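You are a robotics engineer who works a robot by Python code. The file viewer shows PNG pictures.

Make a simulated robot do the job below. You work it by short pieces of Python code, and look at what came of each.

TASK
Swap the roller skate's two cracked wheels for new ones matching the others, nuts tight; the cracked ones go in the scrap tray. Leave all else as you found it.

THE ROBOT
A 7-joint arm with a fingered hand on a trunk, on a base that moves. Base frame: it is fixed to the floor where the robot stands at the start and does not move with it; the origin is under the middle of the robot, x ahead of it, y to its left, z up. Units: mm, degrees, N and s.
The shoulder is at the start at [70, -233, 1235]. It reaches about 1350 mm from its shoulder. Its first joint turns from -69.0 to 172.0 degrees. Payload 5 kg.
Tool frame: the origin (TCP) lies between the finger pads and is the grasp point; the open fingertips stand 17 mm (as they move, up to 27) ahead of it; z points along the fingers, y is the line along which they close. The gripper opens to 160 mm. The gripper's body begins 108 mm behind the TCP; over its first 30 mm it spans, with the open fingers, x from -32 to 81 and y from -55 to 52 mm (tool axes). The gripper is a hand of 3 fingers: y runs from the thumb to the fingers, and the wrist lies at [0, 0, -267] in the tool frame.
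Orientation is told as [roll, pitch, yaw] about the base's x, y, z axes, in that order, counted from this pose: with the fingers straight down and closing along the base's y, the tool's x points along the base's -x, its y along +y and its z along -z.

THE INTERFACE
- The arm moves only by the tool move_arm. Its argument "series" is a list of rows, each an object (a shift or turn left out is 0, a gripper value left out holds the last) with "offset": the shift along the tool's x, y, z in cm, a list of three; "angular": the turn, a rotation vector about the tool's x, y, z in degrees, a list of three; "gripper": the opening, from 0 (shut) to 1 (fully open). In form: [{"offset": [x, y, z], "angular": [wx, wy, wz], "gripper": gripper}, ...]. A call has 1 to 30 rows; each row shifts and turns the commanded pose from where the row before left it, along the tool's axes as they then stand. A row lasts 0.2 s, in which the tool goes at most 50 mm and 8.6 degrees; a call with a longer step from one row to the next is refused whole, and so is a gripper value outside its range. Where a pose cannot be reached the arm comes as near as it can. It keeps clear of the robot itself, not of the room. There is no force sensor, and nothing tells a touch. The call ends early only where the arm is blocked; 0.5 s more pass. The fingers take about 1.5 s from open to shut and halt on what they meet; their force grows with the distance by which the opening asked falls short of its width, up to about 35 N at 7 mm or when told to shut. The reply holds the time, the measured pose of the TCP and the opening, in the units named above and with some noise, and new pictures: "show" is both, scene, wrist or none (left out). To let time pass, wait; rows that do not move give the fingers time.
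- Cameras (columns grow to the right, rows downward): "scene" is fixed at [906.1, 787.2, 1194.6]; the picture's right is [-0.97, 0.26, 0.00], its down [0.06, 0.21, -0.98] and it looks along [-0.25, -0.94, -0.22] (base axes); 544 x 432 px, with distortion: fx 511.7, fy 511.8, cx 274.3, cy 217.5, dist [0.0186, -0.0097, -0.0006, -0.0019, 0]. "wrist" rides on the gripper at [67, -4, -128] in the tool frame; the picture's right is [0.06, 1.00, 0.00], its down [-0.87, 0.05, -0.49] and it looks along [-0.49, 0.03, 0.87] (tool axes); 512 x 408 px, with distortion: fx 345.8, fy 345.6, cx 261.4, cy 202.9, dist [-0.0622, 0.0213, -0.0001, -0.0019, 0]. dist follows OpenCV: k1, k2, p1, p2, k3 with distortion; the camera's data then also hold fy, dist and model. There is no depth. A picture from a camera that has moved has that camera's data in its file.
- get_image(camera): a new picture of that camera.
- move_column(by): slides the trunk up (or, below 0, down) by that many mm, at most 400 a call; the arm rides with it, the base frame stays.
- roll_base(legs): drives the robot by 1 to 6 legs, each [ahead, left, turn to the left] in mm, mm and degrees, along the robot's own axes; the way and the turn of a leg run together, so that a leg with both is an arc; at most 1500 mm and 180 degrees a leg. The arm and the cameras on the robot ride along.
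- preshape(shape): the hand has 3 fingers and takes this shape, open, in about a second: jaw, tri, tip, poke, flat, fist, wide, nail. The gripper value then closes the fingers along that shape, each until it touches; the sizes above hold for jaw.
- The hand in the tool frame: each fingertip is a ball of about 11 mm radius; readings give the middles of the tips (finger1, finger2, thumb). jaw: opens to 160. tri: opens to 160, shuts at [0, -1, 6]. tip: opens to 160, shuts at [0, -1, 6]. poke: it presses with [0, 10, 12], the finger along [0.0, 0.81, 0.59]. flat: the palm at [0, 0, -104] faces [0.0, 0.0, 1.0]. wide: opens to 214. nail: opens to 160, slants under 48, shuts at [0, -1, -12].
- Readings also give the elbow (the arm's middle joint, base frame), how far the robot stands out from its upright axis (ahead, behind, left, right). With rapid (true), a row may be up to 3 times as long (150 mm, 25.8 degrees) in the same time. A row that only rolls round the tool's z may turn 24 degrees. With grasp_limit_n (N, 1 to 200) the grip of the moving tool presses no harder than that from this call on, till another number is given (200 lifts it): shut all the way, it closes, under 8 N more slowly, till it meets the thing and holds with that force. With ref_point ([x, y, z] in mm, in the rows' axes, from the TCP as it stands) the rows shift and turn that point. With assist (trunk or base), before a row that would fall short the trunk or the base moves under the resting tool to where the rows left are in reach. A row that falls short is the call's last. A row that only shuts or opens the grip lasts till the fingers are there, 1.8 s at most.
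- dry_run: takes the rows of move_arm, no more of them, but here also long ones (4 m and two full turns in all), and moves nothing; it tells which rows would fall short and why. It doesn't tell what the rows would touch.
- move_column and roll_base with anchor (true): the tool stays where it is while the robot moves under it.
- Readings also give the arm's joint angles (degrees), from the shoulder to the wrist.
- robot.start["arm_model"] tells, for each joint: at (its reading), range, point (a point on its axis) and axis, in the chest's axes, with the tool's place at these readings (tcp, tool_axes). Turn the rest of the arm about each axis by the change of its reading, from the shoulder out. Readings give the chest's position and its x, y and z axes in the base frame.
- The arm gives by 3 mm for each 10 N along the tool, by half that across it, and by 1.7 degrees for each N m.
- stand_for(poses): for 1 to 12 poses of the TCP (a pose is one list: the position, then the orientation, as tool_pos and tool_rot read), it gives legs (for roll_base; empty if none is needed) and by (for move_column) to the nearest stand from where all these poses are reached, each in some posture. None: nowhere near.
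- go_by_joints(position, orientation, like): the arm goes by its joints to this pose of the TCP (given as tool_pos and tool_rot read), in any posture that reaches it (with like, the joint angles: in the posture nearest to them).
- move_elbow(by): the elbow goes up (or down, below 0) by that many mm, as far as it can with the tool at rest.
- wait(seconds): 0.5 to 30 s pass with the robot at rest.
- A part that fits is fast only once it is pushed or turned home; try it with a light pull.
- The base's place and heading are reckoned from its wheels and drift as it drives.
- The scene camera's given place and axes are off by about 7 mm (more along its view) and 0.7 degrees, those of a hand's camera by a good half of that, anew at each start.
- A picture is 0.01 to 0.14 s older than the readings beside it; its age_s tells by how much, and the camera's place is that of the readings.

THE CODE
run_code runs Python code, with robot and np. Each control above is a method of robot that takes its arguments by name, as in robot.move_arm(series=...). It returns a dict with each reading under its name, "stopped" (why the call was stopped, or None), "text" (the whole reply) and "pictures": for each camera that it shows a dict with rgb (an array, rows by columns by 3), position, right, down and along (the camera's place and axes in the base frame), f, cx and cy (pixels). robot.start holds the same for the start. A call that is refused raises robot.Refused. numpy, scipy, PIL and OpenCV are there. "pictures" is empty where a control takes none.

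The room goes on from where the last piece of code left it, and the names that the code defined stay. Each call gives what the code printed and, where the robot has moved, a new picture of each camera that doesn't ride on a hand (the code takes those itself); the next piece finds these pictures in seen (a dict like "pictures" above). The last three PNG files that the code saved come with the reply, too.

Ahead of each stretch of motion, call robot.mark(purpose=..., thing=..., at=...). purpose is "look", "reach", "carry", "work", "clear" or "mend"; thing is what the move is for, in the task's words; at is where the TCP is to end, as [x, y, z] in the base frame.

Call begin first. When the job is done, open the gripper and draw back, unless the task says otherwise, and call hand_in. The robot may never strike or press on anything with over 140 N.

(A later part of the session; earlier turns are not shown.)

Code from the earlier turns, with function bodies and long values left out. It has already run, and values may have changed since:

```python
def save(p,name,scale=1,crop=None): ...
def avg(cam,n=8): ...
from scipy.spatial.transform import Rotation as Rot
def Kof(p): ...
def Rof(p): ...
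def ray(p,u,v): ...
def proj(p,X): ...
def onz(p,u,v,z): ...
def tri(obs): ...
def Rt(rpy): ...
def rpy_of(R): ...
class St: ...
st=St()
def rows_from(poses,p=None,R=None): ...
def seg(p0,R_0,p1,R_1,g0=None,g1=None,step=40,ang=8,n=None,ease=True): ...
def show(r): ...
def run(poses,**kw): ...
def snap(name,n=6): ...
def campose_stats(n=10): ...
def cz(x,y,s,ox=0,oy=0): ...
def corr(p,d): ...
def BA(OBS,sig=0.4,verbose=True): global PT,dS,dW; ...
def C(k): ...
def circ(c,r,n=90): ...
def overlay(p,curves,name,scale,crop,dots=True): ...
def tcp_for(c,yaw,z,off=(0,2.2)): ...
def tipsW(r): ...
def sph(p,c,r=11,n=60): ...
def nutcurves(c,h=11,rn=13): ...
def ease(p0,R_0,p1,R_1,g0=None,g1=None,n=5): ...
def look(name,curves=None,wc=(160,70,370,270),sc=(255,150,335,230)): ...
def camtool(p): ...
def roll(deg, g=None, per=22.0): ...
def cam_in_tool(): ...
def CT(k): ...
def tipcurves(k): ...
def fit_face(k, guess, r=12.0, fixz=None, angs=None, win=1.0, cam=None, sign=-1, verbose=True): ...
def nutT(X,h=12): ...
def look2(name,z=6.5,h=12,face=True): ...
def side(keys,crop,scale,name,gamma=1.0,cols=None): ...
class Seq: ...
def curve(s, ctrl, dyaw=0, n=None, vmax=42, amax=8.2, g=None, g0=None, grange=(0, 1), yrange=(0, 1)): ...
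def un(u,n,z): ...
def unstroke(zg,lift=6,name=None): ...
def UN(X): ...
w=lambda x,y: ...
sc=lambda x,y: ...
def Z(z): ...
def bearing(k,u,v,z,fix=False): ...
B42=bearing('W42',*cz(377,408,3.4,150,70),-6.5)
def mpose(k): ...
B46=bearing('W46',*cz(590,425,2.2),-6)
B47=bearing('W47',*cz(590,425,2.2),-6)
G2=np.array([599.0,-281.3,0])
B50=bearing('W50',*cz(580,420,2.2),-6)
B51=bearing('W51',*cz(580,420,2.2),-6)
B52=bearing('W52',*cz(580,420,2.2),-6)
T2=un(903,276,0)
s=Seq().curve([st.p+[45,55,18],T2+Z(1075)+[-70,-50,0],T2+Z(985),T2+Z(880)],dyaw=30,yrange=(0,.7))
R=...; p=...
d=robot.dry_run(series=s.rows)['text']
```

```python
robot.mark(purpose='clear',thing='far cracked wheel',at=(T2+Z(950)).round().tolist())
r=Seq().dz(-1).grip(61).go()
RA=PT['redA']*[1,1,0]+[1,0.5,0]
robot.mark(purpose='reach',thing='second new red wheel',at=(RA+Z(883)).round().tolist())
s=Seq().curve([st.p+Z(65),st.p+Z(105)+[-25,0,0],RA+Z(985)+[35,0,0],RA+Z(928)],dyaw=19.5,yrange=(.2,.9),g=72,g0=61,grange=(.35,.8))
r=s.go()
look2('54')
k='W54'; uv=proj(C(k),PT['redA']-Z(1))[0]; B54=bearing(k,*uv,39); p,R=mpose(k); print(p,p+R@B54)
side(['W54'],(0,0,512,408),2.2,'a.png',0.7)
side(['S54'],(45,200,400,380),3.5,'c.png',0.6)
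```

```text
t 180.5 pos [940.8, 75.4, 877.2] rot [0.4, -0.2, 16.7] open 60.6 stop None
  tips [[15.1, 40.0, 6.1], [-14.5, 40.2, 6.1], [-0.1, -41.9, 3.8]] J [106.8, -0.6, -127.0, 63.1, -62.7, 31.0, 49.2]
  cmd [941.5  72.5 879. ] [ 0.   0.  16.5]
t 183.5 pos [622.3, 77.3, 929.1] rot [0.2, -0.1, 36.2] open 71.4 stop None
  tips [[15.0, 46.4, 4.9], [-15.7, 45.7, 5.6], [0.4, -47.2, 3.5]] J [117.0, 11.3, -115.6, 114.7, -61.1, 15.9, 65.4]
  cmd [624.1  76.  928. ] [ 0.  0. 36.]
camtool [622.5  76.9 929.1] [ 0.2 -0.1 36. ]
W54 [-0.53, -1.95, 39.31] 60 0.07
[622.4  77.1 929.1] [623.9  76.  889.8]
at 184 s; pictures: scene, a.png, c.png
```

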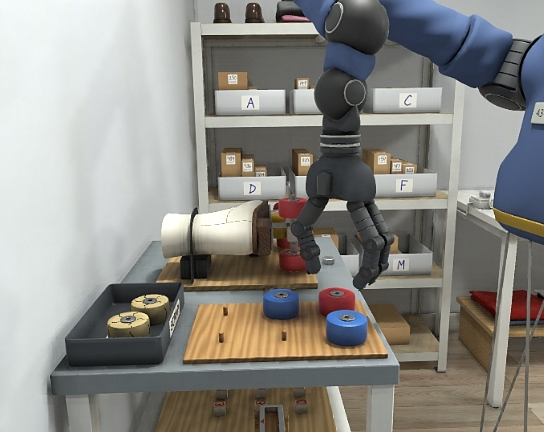

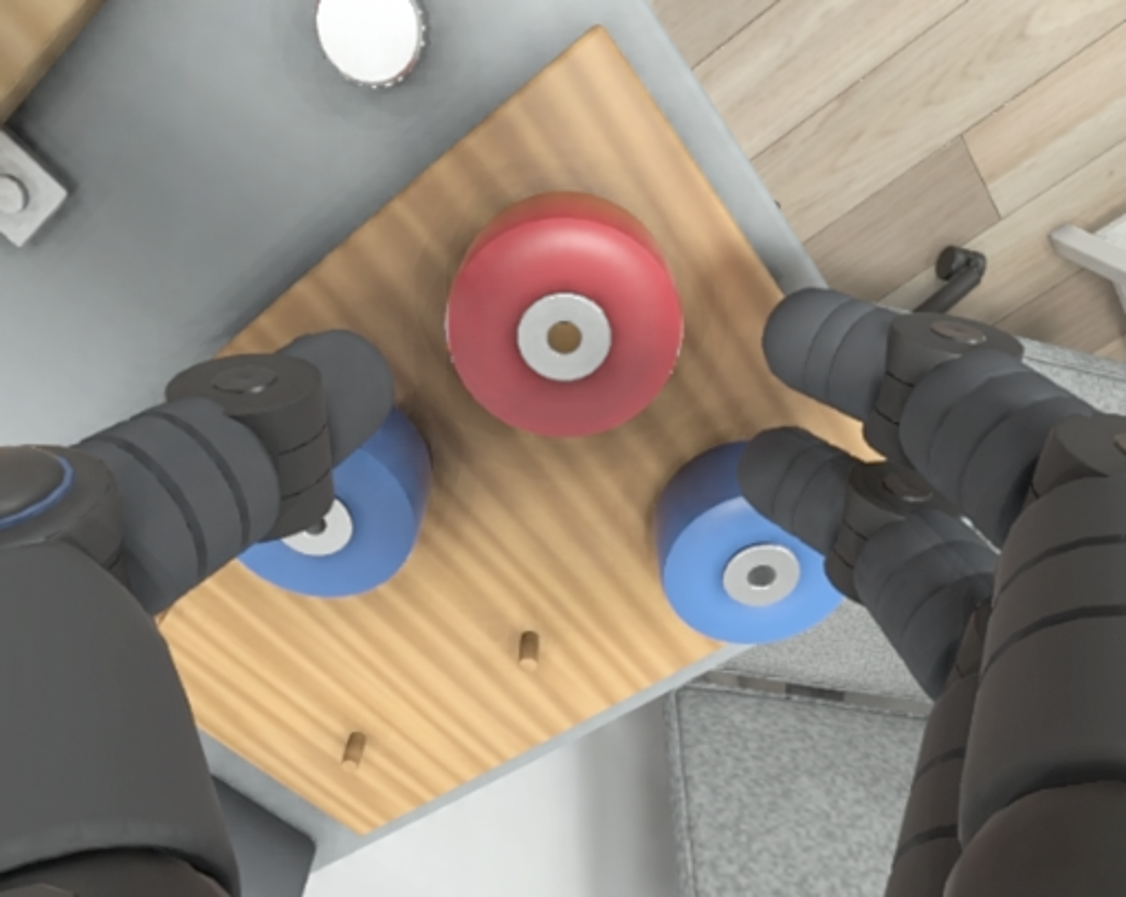

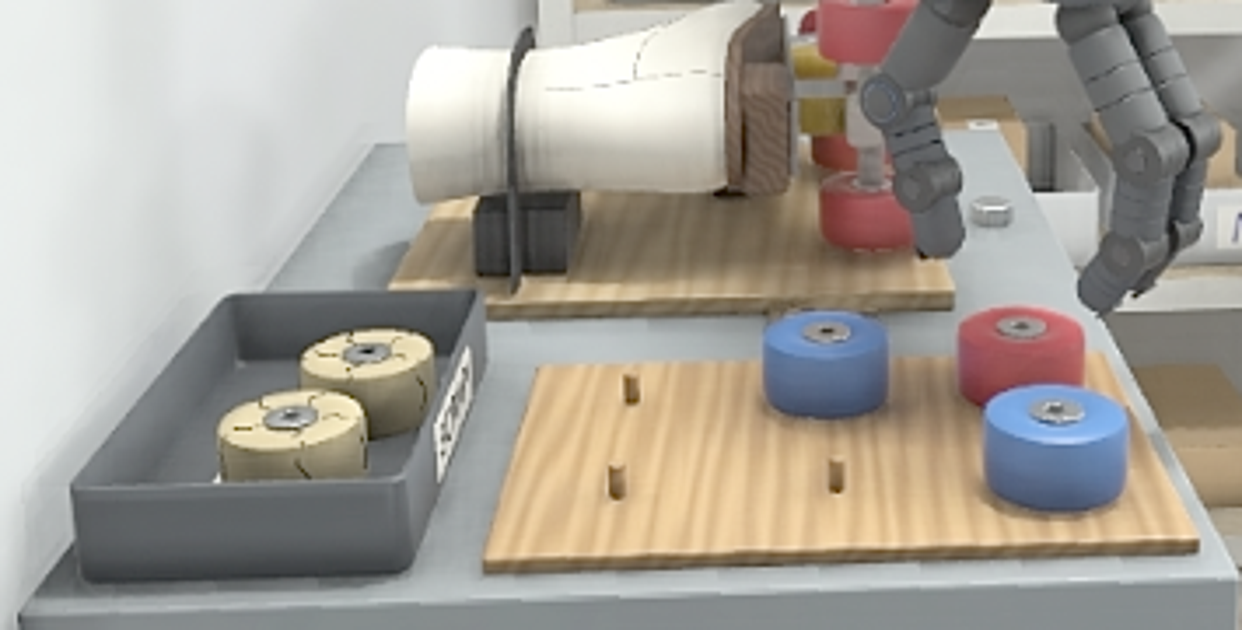

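```python
p=st.p+st.R@(B54-[0.0,1.0,-6.0])+[0,0,0.8]
r=Seq().to(p,n=5,g0=72,g=66).grip(0).rest(3).go()
snap('W55'); B55=bearing('W55',*cz(580,420,2.2),-6)
side(['W45','W55'],(150,70,370,290),3.4,'a.png',0.8)
```

```text
t 186.6 pos [626.1, 74.8, 884.7] rot [0.3, -0.1, 36.2] open 48.4 stop None
  tips [[15.7, 34.1, 5.6], [-14.8, 34.2, 5.3], [-0.2, -34.7, 3.7]] J [113.5, 10.9, -117.3, 113.9, -60.2, 12.2, 64.5]
  cmd [626.3  73.9 883.5] [ 0.  0. 36.]
W55 [0.58, 1.91, -5.96] 60 0.06
at 187 s; pictures: scene, a.png
```

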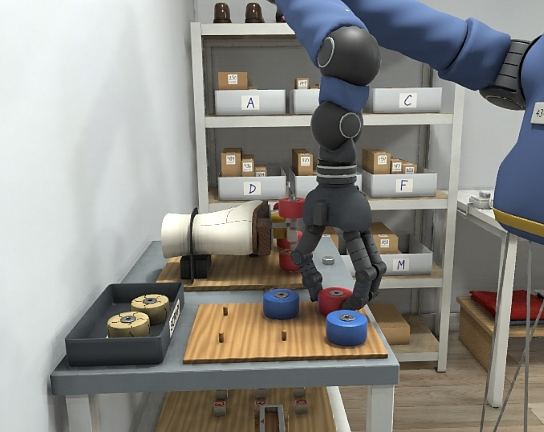

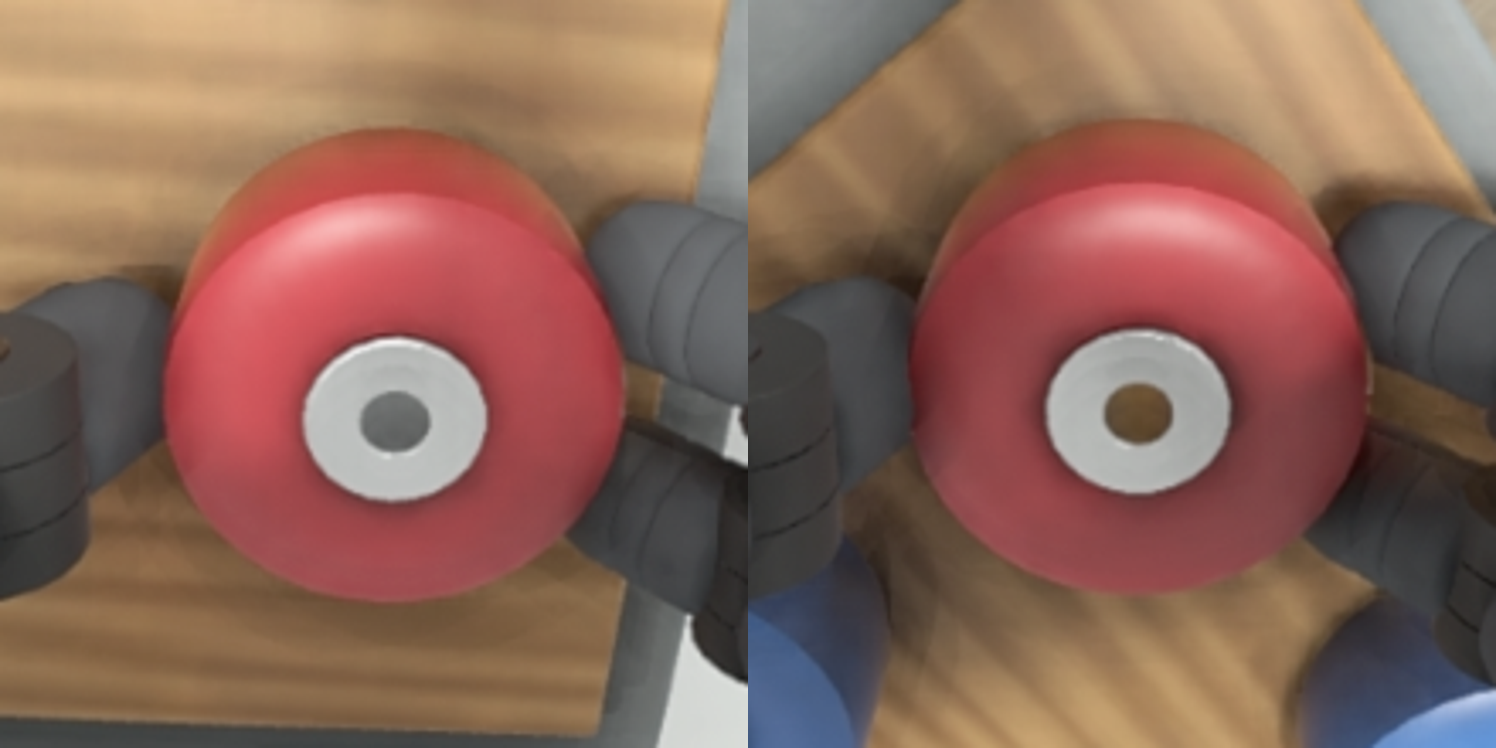

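```python
AX2t=np.array([598.3,-279.8,0])
Rn=Rt([0,0,-13.7])
H=AX2t-Rn@(B55*[1,1,0])+[0.8,-1.0,0]
robot.mark(purpose='carry',thing='second new red wheel, onto the far axle',at=(H+Z(997)).round().tolist())
s=Seq().curve([st.p+Z(100),st.p+Z(195)+[-5,-30,0],H+Z(1090)+[10,90,0],H+Z(1075),H+Z(1046)],dyaw=-49.7,yrange=(.2,.9),vmax=38)
p=st.p.copy();R=st.R.copy()
for q in s.rows:
    p=p+R@np.array(q['offset'])*10;R=R@Rot.from_rotvec(q['angular'],degrees=True).as_matrix(); print(UN(p),rpy_of(R)[2].round(0))
r=s.rest(1).go()
look2('56'); B56=bearing('W56',*cz(585,422,2.2),-6)
p,R=mpose('W56'); print(p,p+R@B56)
side(['W52','W56'],(150,50,370,290),3.4,'a.png',0.8)
side(['S52','S56'],(260,150,320,220),12,'c.png',0.7)
```

```text
[595.2 208.7 887.7] 36.0
[595.2 208.5 900.3] 36.0
[595.2 207.8 921.2] 36.0
[595.4 205.4 950.4] 36.0
[596.1 198.8 986.5] 34.0
[ 597.7  184.5 1021.2] 31.0
[ 601.2  159.3 1048.8] 26.0
[ 606.2  126.2 1066. ] 21.0
[ 612.    90.3 1075.9] 16.0
[ 618.    53.5 1081.5] 11.0
[ 623.9   16.4 1084.1] 5.0
[ 629.7  -20.9 1084.7] 0.0
[ 635.3  -58.2 1083.5] -5.0
[ 640.2  -94.4 1079.9] -10.0
[ 643.8 -122.6 1072.8] -12.0
[ 645.8 -139.8 1061.4] -14.0
[ 646.4 -145.  1050.2] -14.0
[ 646.5 -145.4 1046. ] -14.0
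t 190.5 pos [599.3, -283.0, 1045.6] rot [0.0, 0.0, -13.8] open 48.1 stop None
  tips [[15.7, 34.1, 5.6], [-14.6, 33.9, 6.0], [-0.2, -34.7, 3.7]] J [135.4, 48.3, -125.3, 127.6, -73.2, 22.7, 87.3]
  cmd [ 599.2 -282.8 1046. ] [  0.    0.  -13.7]
camtool [ 599.4 -282.1 1045.4] [  0.1  -0.  -13.8]
W56 [0.39, 1.85, -5.96] 60 0.05
[ 599.4 -282.5 1045.5] [ 599.4 -280.6 1051.5]
at 191 s; pictures: scene, a.png, c.png
```

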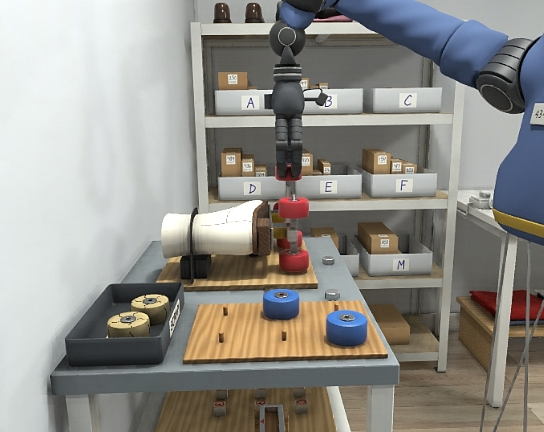

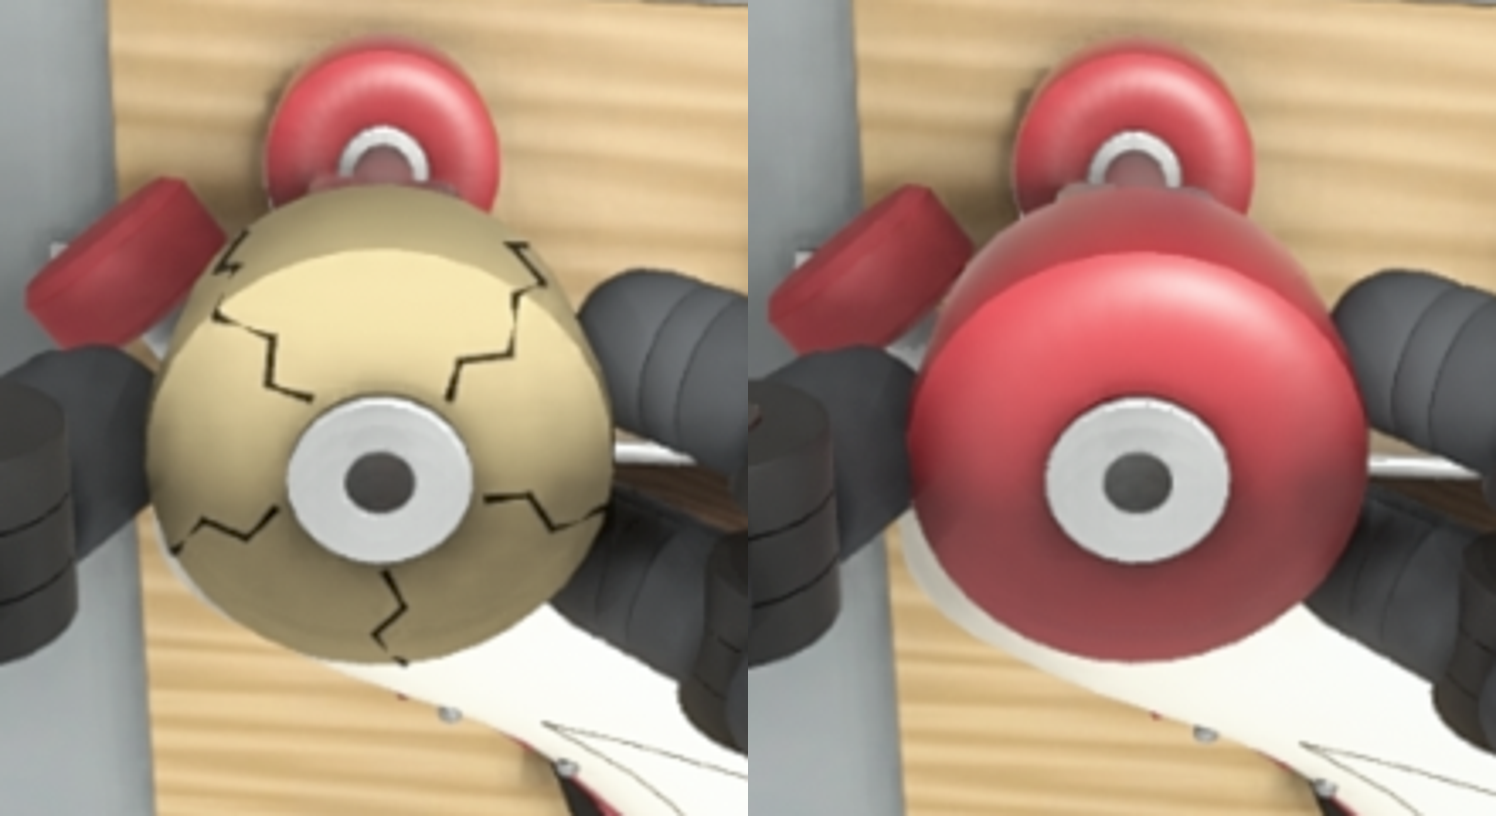

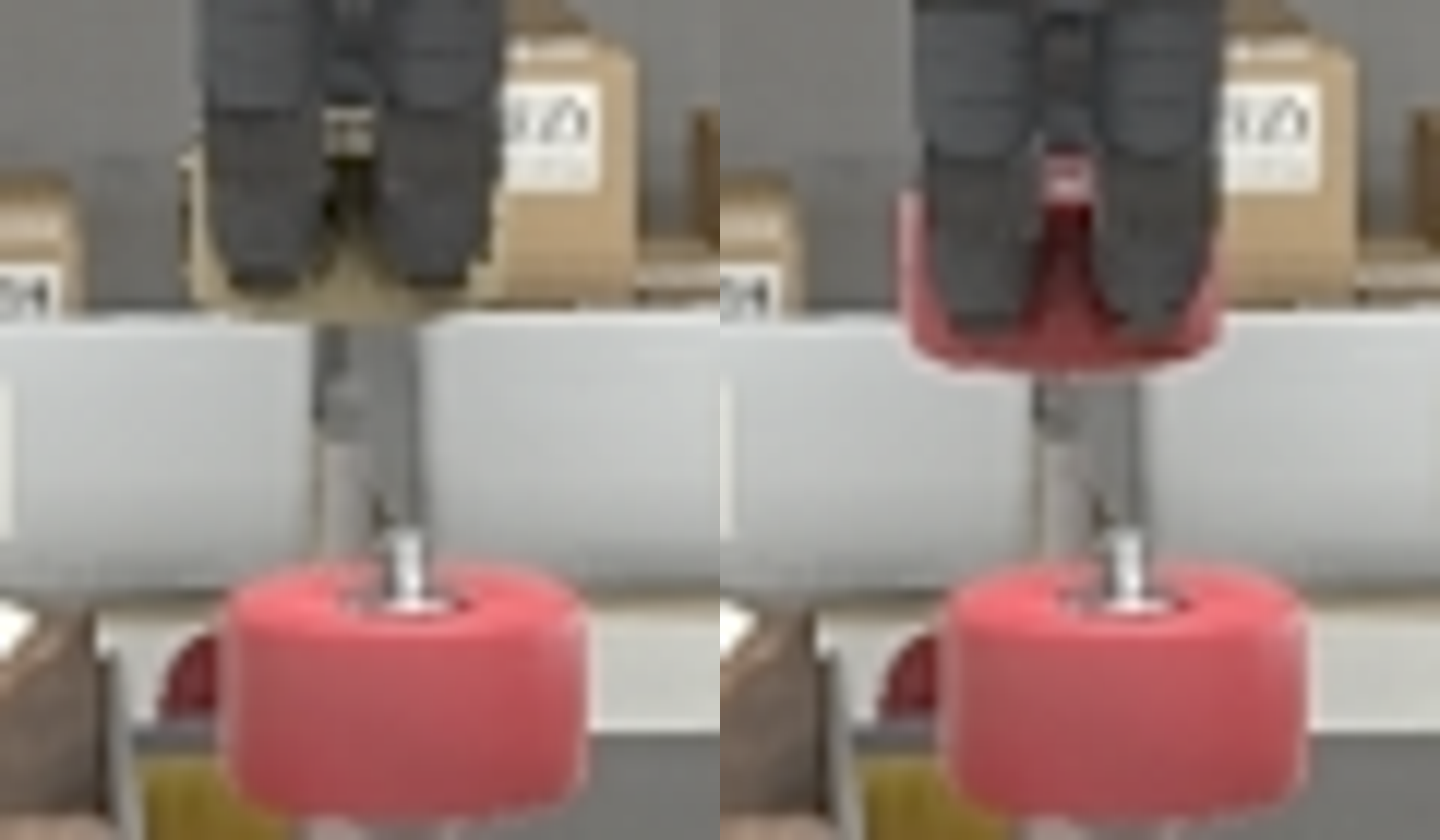

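```python
def lower(k,u,v):
    p,R=mpose(k); z=p[2]-902.5
    X=onz(CT(k),u,v,z); angs=np.arange(-70,71,5)
    X=fit_face(k,X,r=11.1,fixz=z,angs=angs,win=2,verbose=False); return fit_face(k,X,r=11.1,fixz=z,angs=angs,win=1.2,verbose=False)
for k,B,(u,v) in [('W42',B42,(371,179)),('W46',B46,(386,179)),('W47',B47,(386,198)),('W52',B52,(384,170)),('W56',B56,(388,175))]:
    L=lower(k,*cz(u,v,3.4,150,50)); p,R=mpose(k)
    print(k,'tool diff',(B-L).round(2),'world diff',(R@(B-L)).round(2).tolist(),'lower world',p+R@L, rpy_of(R).round(2).tolist())
```

```text
W42 tool diff [   0.7    1.9 -154.8] world diff [-0.47, 1.19, 154.81] lower world [ 631.5 -127.2  902.5] [0.32, -0.0, -13.52]
W46 tool diff [  -1.6    0.4 -149.7] world diff [1.52, -0.52, 149.68] lower world [ 631.8 -127.7  902.5] [0.23, 0.02, -13.5]
W47 tool diff [  -0.8    0.5 -135.6] world diff [0.91, -0.2, 135.62] lower world [ 631.9 -127.4  902.5] [0.19, 0.04, -13.51]
W52 tool diff [  -0.7   -0.8 -157. ] world diff [0.52, -1.44, 157.03] lower world [ 596.8 -279.5  902.5] [0.18, 0.06, -13.45]
W56 tool diff [  -1.5   -0.4 -149. ] world diff [1.3, -0.86, 148.97] lower world [ 598.1 -279.8  902.5] [0.04, -0.01, -13.79]
at 191 s; pictures: none, as the robot has not moved
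```

```python
q=st.p+[-0.7,0.7,0]
r=Seq().to([q[0],q[1],1041],n=2).to([q[0],q[1],1032],n=3).go()
snap('W57'); B57=bearing('W57',*cz(585,422,2.2),-6); p,R=mpose('W57'); print(p,p+R@B57)
if p[2]<1034 and abs(B57[2]-B56[2])<1:
    r=Seq().to([q[0],q[1],994.8],n=6).go()
    snap('W58'); B58=bearing('W58',*cz(585,422,2.2),-6); p,R=mpose('W58'); print(p,p+R@B58)
look2('59')
side(['W51','W59'],(150,50,370,290),3.4,'a.png',0.8)
side(['S50','S59'],(260,150,320,220),12,'c.png',0.7)
```

```text
t 191.9 pos [599.1, -281.1, 1031.3] rot [-0.1, -0.1, -13.8] open 48.1 stop None
  tips [[15.7, 34.1, 5.6], [-14.6, 33.9, 6.0], [-0.2, -34.7, 3.7]] J [134.1, 48.4, -125.4, 128.0, -72.7, 21.2, 87.7]
  cmd [ 598.5 -282.1 1032. ] [  0.    0.  -13.7]
W57 [0.4, 1.85, -5.99] 60 0.05
[ 598.7 -280.7 1031.1] [ 598.8 -278.8 1037.1]
t 193.4 pos [598.9, -281.7, 998.3] rot [0.1, -0.2, -13.8] open 48.2 stop None
  tips [[15.7, 34.1, 5.6], [-14.6, 33.9, 6.0], [-0.2, -34.7, 3.7]] J [131.7, 48.2, -127.1, 128.4, -70.5, 17.8, 88.3]
  cmd [ 598.5 -282.1  994.8] [  0.    0.  -13.7]
W58 [0.32, 1.84, -6.22] 60 0.05
[ 598.2 -281.6  998. ] [ 598.3 -279.7 1004.2]
camtool [ 597.5 -281.5  997.6] [ -0.   -0.2 -13.8]
at 193 s; pictures: scene, a.png, c.png
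```

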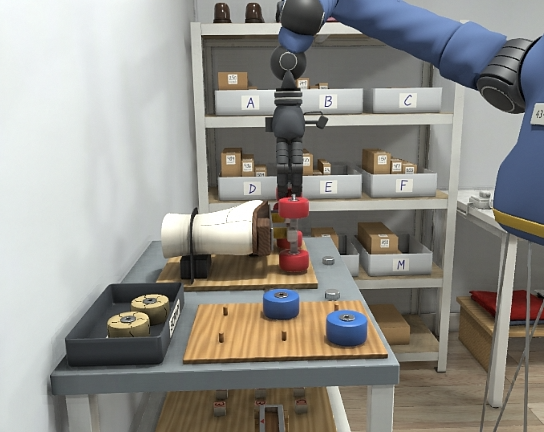

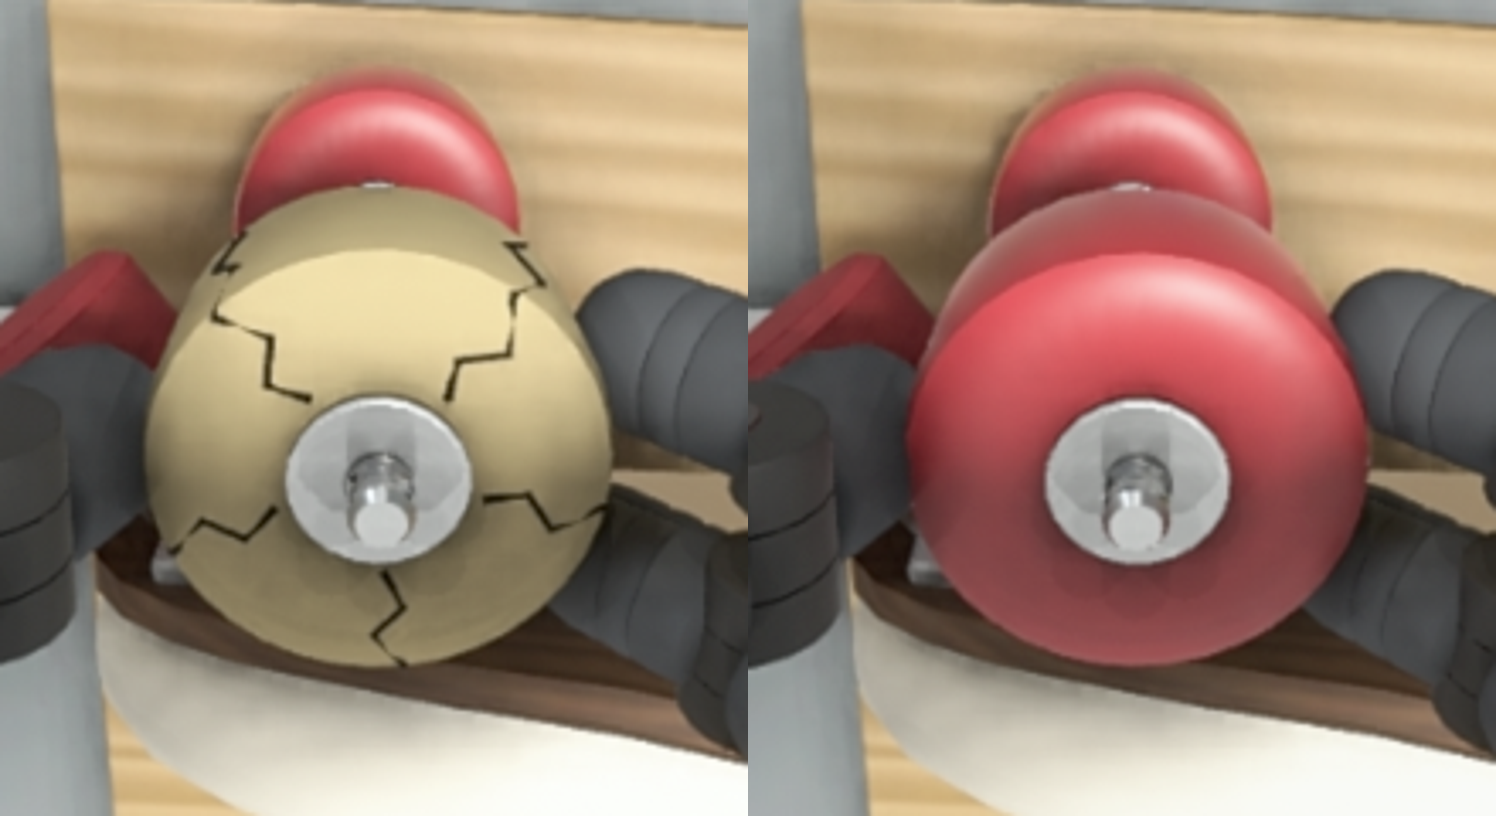

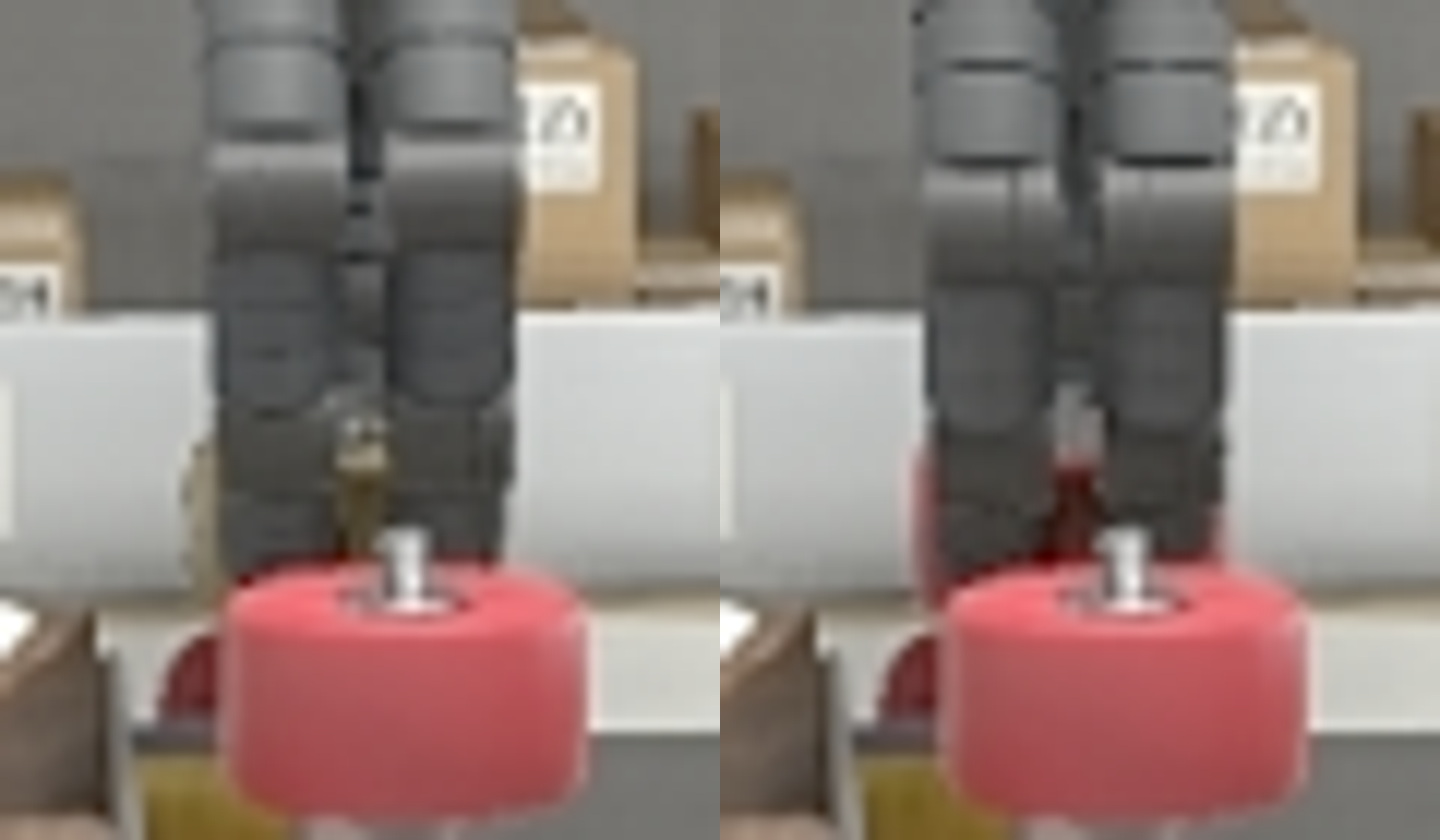

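```python
robot.mark(purpose='clear',thing='new red wheel on the far axle',at=[585,-265,1052])
st.R=Rt([0,0,-13.8])
P2=np.array([539.8,-186.3,0])
r=Seq().grip(76).curve([st.p+Z(38),st.p+Z(55),st.p+Z(62)+[-18,14,0]],vmax=25).go()
robot.mark(purpose='reach',thing='far nut on the bench',at=(P2+Z(849)).round().tolist())
r=robot.preshape(shape='nail'); st.last=r
s=Seq().curve([P2+Z(1065)+[-3,-25,0],P2+Z(1010)+[-6,0,0],P2+Z(930),P2+Z(874)],g=33,g0=160,grange=(0,.6),vmax=26)
p=st.p.copy();R=st.R.copy()
for q in s.rows:
    p=p+R@np.array(q['offset'])*10; print(UN(p),round(q['gripper']*160))
r=s.rest(2).go()
look2('60')
side(['W60'],(130,70,400,300),4,'a.png',0.8)
side(['S60'],(285,200,375,290),9,'c.png',0.7)
```

```text
t 195.7 pos [580.1, -268.5, 1055.7] rot [0.1, -0.2, -13.8] open 75.5 stop None
  tips [[14.4, 48.2, 5.8], [-14.7, 48.2, 6.4], [-0.1, -49.7, 3.7]] J [136.4, 47.9, -124.0, 130.1, -73.1, 23.8, 90.4]
  cmd [ 580.5 -268.1 1056.8] [  0.    0.  -13.8]
[ 622.  -132.6 1057.2] 144
[ 613.1 -125.  1058.1] 127
[ 598.3 -112.  1057.7] 111
[ 580.8  -95.  1051.7] 95
[ 568.9  -80.5 1034.8] 79
[ 565.4  -72.5 1010.9] 62
[565.1 -68.3 985.7] 46
[565.7 -66.  960.3] 33
[566.5 -64.8 934.7] 33
[567.1 -64.3 909.4] 33
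[567.4 -64.2 889.7] 33
[567.5 -64.2 877.9] 33
[567.5 -64.2 874. ] 33
t 199.7 pos [540.8, -185.4, 873.5] rot [0.1, -0.1, -13.8] open 33.4 stop None
  tips [[15.4, 26.8, -11.6], [-14.9, 27.5, -11.8], [-0.1, -27.9, -13.2]] J [118.5, 38.3, -126.3, 135.3, -62.5, 3.3, 104.6]
  cmd [ 539.8 -186.3  874. ] [  0.    0.  -13.8]
camtool [ 539.4 -185.4  873.9] [  0.1  -0.  -13.7]
at 200 s; pictures: scene, a.png, c.png
```

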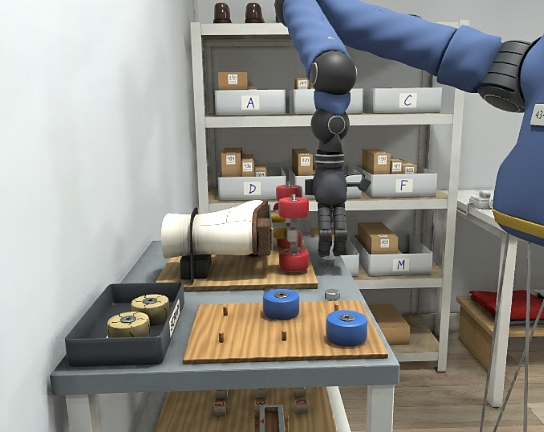

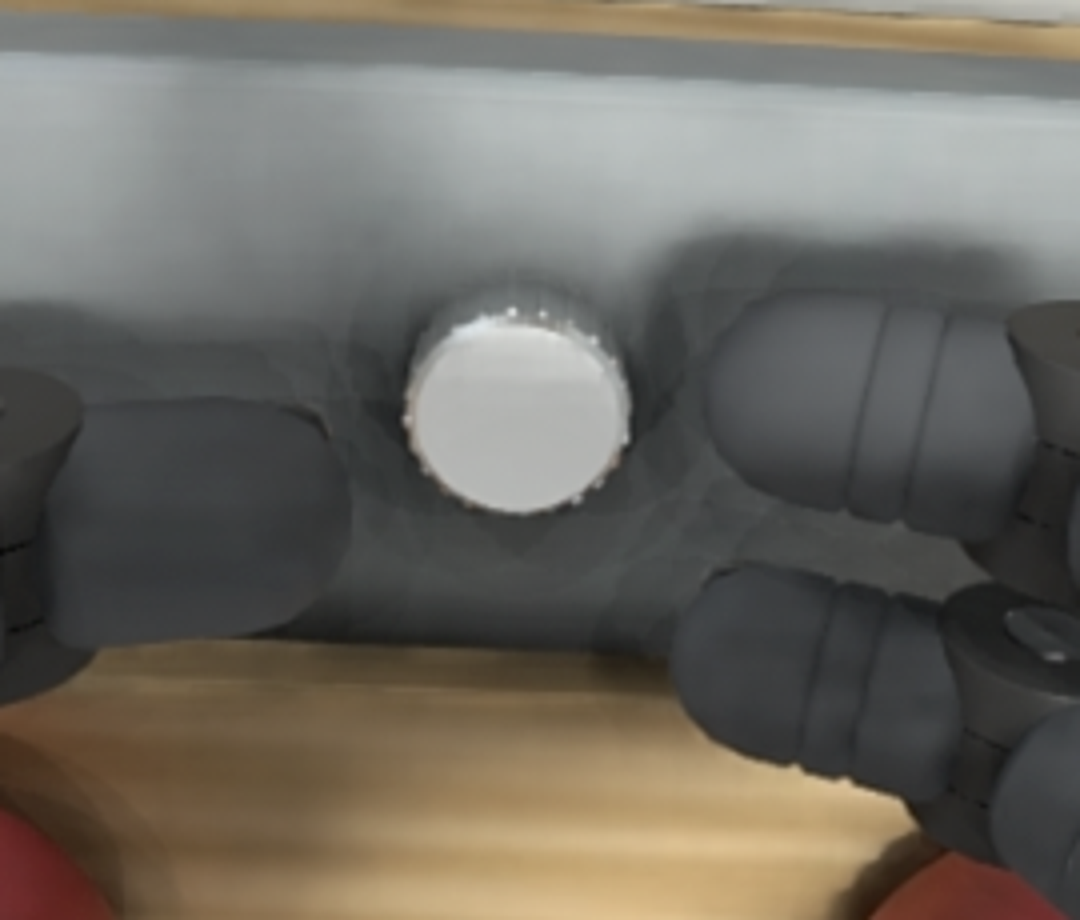

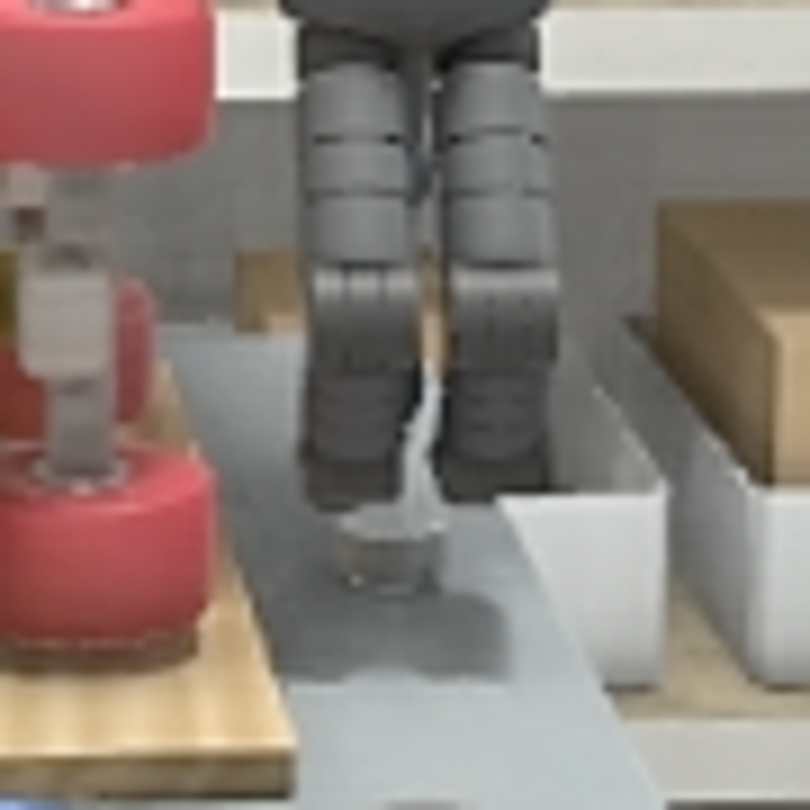

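```python
def nutfit(k,u,v,z,r=12.0,fix=False,angs=None,win=.7):
    X=onz(CT(k),u,v,z); X=fit_face(k,X,r=r,fixz=z,win=1.0,angs=angs,verbose=False)
    return fit_face(k,X,r=r,fixz=z if fix else None,win=win,angs=angs)
for k,uv,z in [('W60',cz(518,419,4,130,70),11),('W39',cz(375,438,5,185,110),-13),('W25',cz(390,453,5,185,110),-13),('W27',cz(375,467,5,185,110),-13),('W12',cz(487,517,5,160,100),-15)]:
    X=nutfit(k,*uv,z); p,R=mpose(k); print('   ',p,p+R@X, onz(CT(k),*uv,z))
```

```text
W60 [2.78, -0.19, 6.68] 50 0.27
    [ 540.1 -185.4  873.7] [ 537.4 -184.9  867. ] [ 0.4 -0.4 11. ]
W39 [-0.45, -0.16, -10.25] 54 0.1
    [ 541.5 -185.6  849.2] [ 541.9 -185.9  859.4] [  1.6  -0.1 -13. ]
W25 [3.47, 0.84, -18.32] 44 0.24
    [599.5  -0.1 849.4] [601.6   2.9 867.7] [  0.3   1.1 -13. ]
W27 [-0.67, 0.35, -14.35] 41 0.25
    [ 599.3 -278.5 1002.8] [ 599.6 -279.2 1017.1] [ -1.   0. -13.]
W12 [-2.51, -0.92, -11.63] 54 0.16
    [ 633.7 -127.6 1001. ] [ 633.3 -130.2 1012.7] [  0.  -1. -15.]
at 200 s; pictures: none, as the robot has not moved
```

```python
r=Seq().to([st.p[0]-0.3,st.p[1],851],n=3).dz(-1.8,g=28).grip(0).rest(4).go()
look2('61')
side(['W13','W61'],(195,110,320,245),6,'a.png',0.7)
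```

```text
t 202.3 pos [538.6, -184.5, 849.8] rot [0.2, -0.1, -13.7] open 12.9 stop None
  tips [[15.2, 16.3, -12.2], [-14.6, 17.4, -12.5], [-0.6, -18.0, -13.9]] J [113.8, 39.2, -123.9, 134.8, -64.5, 0.3, 104.0]
  cmd [ 539.5 -186.3  849.2] [  0.    0.  -13.8]
camtool [ 539.1 -185.5  848.7] [  0.   -0.  -13.8]
at 202 s; pictures: scene, c.png, a.png
```

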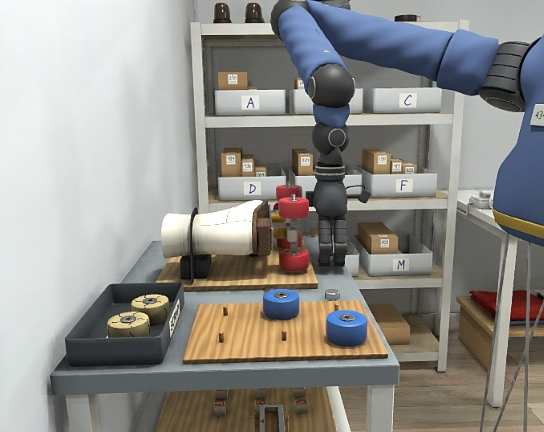

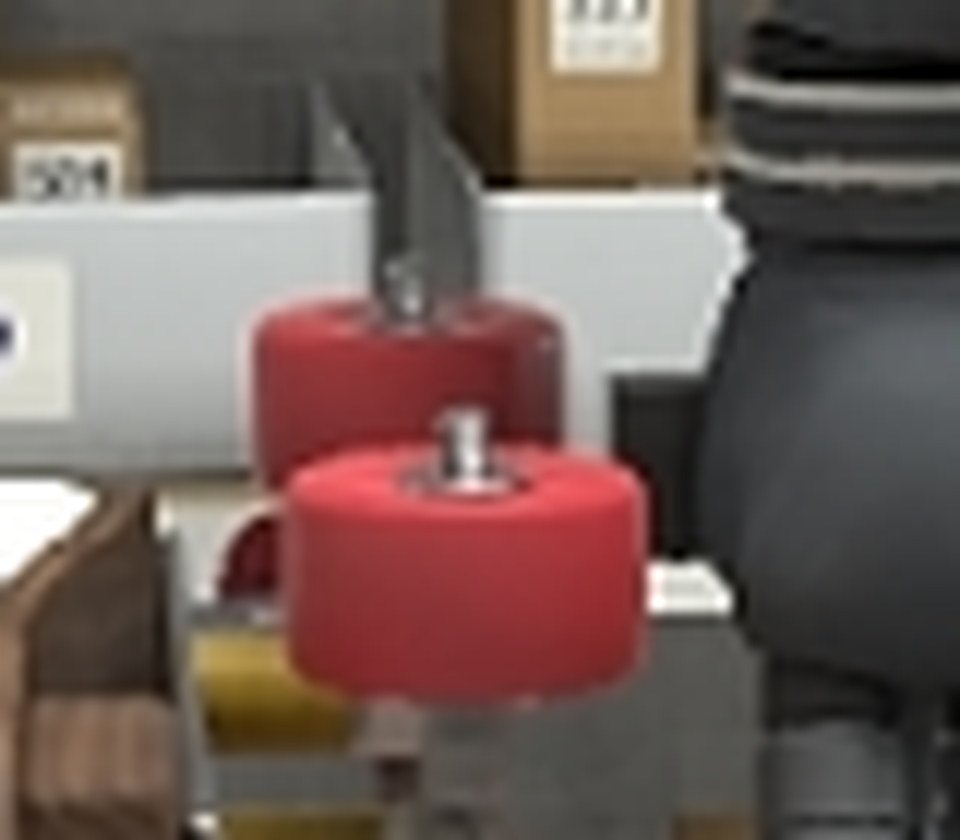

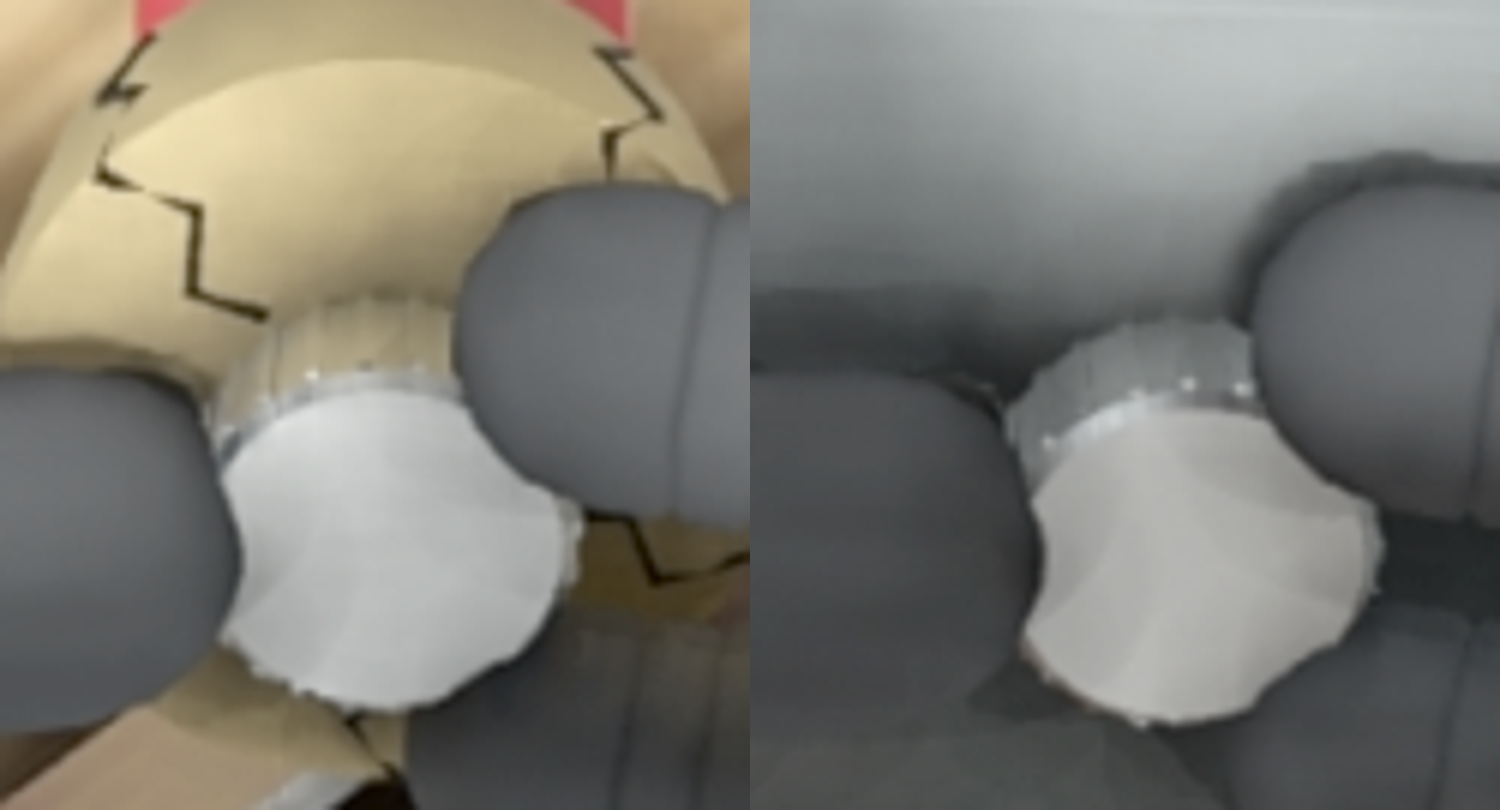

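```python
NT=onz(CT('W61'),*cz(1198-750,566,6,195,110),-13.5); print(NT)
Rn=Rt([0,0,236])
H=AX2t-Rn@(NT*[1,1,0])+[0.3,-1.0,0]
robot.mark(purpose='carry',thing='far nut, onto the far axle',at=(H+Z(1008)).round().tolist())
s=Seq().dz(6).dz(10)
s.curve([s.p+Z(120),s.p+Z(205)+[-4,-2,0],H+Z(1068)+[-14,22,0],H+Z(1050),H+Z(1023)],dyaw=249.8,n=22,yrange=(.36,1))
p=st.p.copy();R=st.R.copy()
for q in s.rows:
    p=p+R@np.array(q['offset'])*10;R=R@Rot.from_rotvec(q['angular'],degrees=True).as_matrix(); print(UN(p),rpy_of(R)[2].round(0))
print(max(np.linalg.norm(q['angular']) for q in s.rows))
d=robot.dry_run(series=s.rows)['text']; print(d)
if d.startswith('every row'):
    r=s.rest(1).go(rapid=True)
    look2('62')
    side(['W61','W62'],(195,100,320,245),6,'a.png',0.7)
    side(['S36','S62'],(260,150,320,205),12,'c.png',0.6)
```

```text
[ -1.    3.8 -13.5]
[567.2 -64.2 855.2] -14.0
[567.2 -64.2 865.2] -14.0
[567.2 -64.2 866.9] -14.0
[567.2 -64.2 872. ] -14.0
[567.2 -64.2 880.6] -14.0
[567.1 -64.2 892.6] -14.0
[567.1 -64.3 908. ] -14.0
[567.1 -64.4 926.4] -14.0
[567.  -64.6 945.3] -14.0
[567.1 -65.  964.1] -14.0
[567.2 -65.6 982.9] -10.0
[ 567.7  -66.7 1001.7] 1.0
[ 568.8  -68.5 1020.4] 18.0
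[ 571.4  -72.  1038.7] 41.0
[ 577.9  -79.2 1054.7] 65.0
[ 589.3  -90.5 1064.2] 88.0
[ 602.7 -103.4 1066.7] 112.0
[ 616.3 -116.2 1064.5] 136.0
[ 628.9 -128.3 1058.8] 159.0
[ 637.4 -136.5 1049.1] -177.0
[ 640.9 -140.  1038.3] -154.0
[ 642.  -141.1 1029.8] -137.0
[ 642.2 -141.3 1024.7] -127.0
[ 642.2 -141.3 1023. ] -124.0
23.655303030303067
every row is in reach
fingertips at the last pose, as now bent (base frame): [[617.0, -274.0, 1035.0], [602.0, -299.0, 1035.0], [581.0, -267.0, 1037.0]]
t 208.1 pos [596.8, -276.1, 1022.0] rot [0.0, 0.1, -123.8] open 13.1 stop None
  tips [[15.1, 14.9, -11.7], [-15.3, 16.0, -12.3], [-0.6, -18.0, -13.9]] J [136.6, 46.3, -130.5, 128.5, -68.1, 21.2, -161.1]
  cmd [ 596.  -277.9 1023. ] [   0.    0. -124.]
camtool [ 597.1 -276.3 1022.3] [  -0.2    0.2 -123.9]
at 208 s; pictures: scene, a.png, c.png
```

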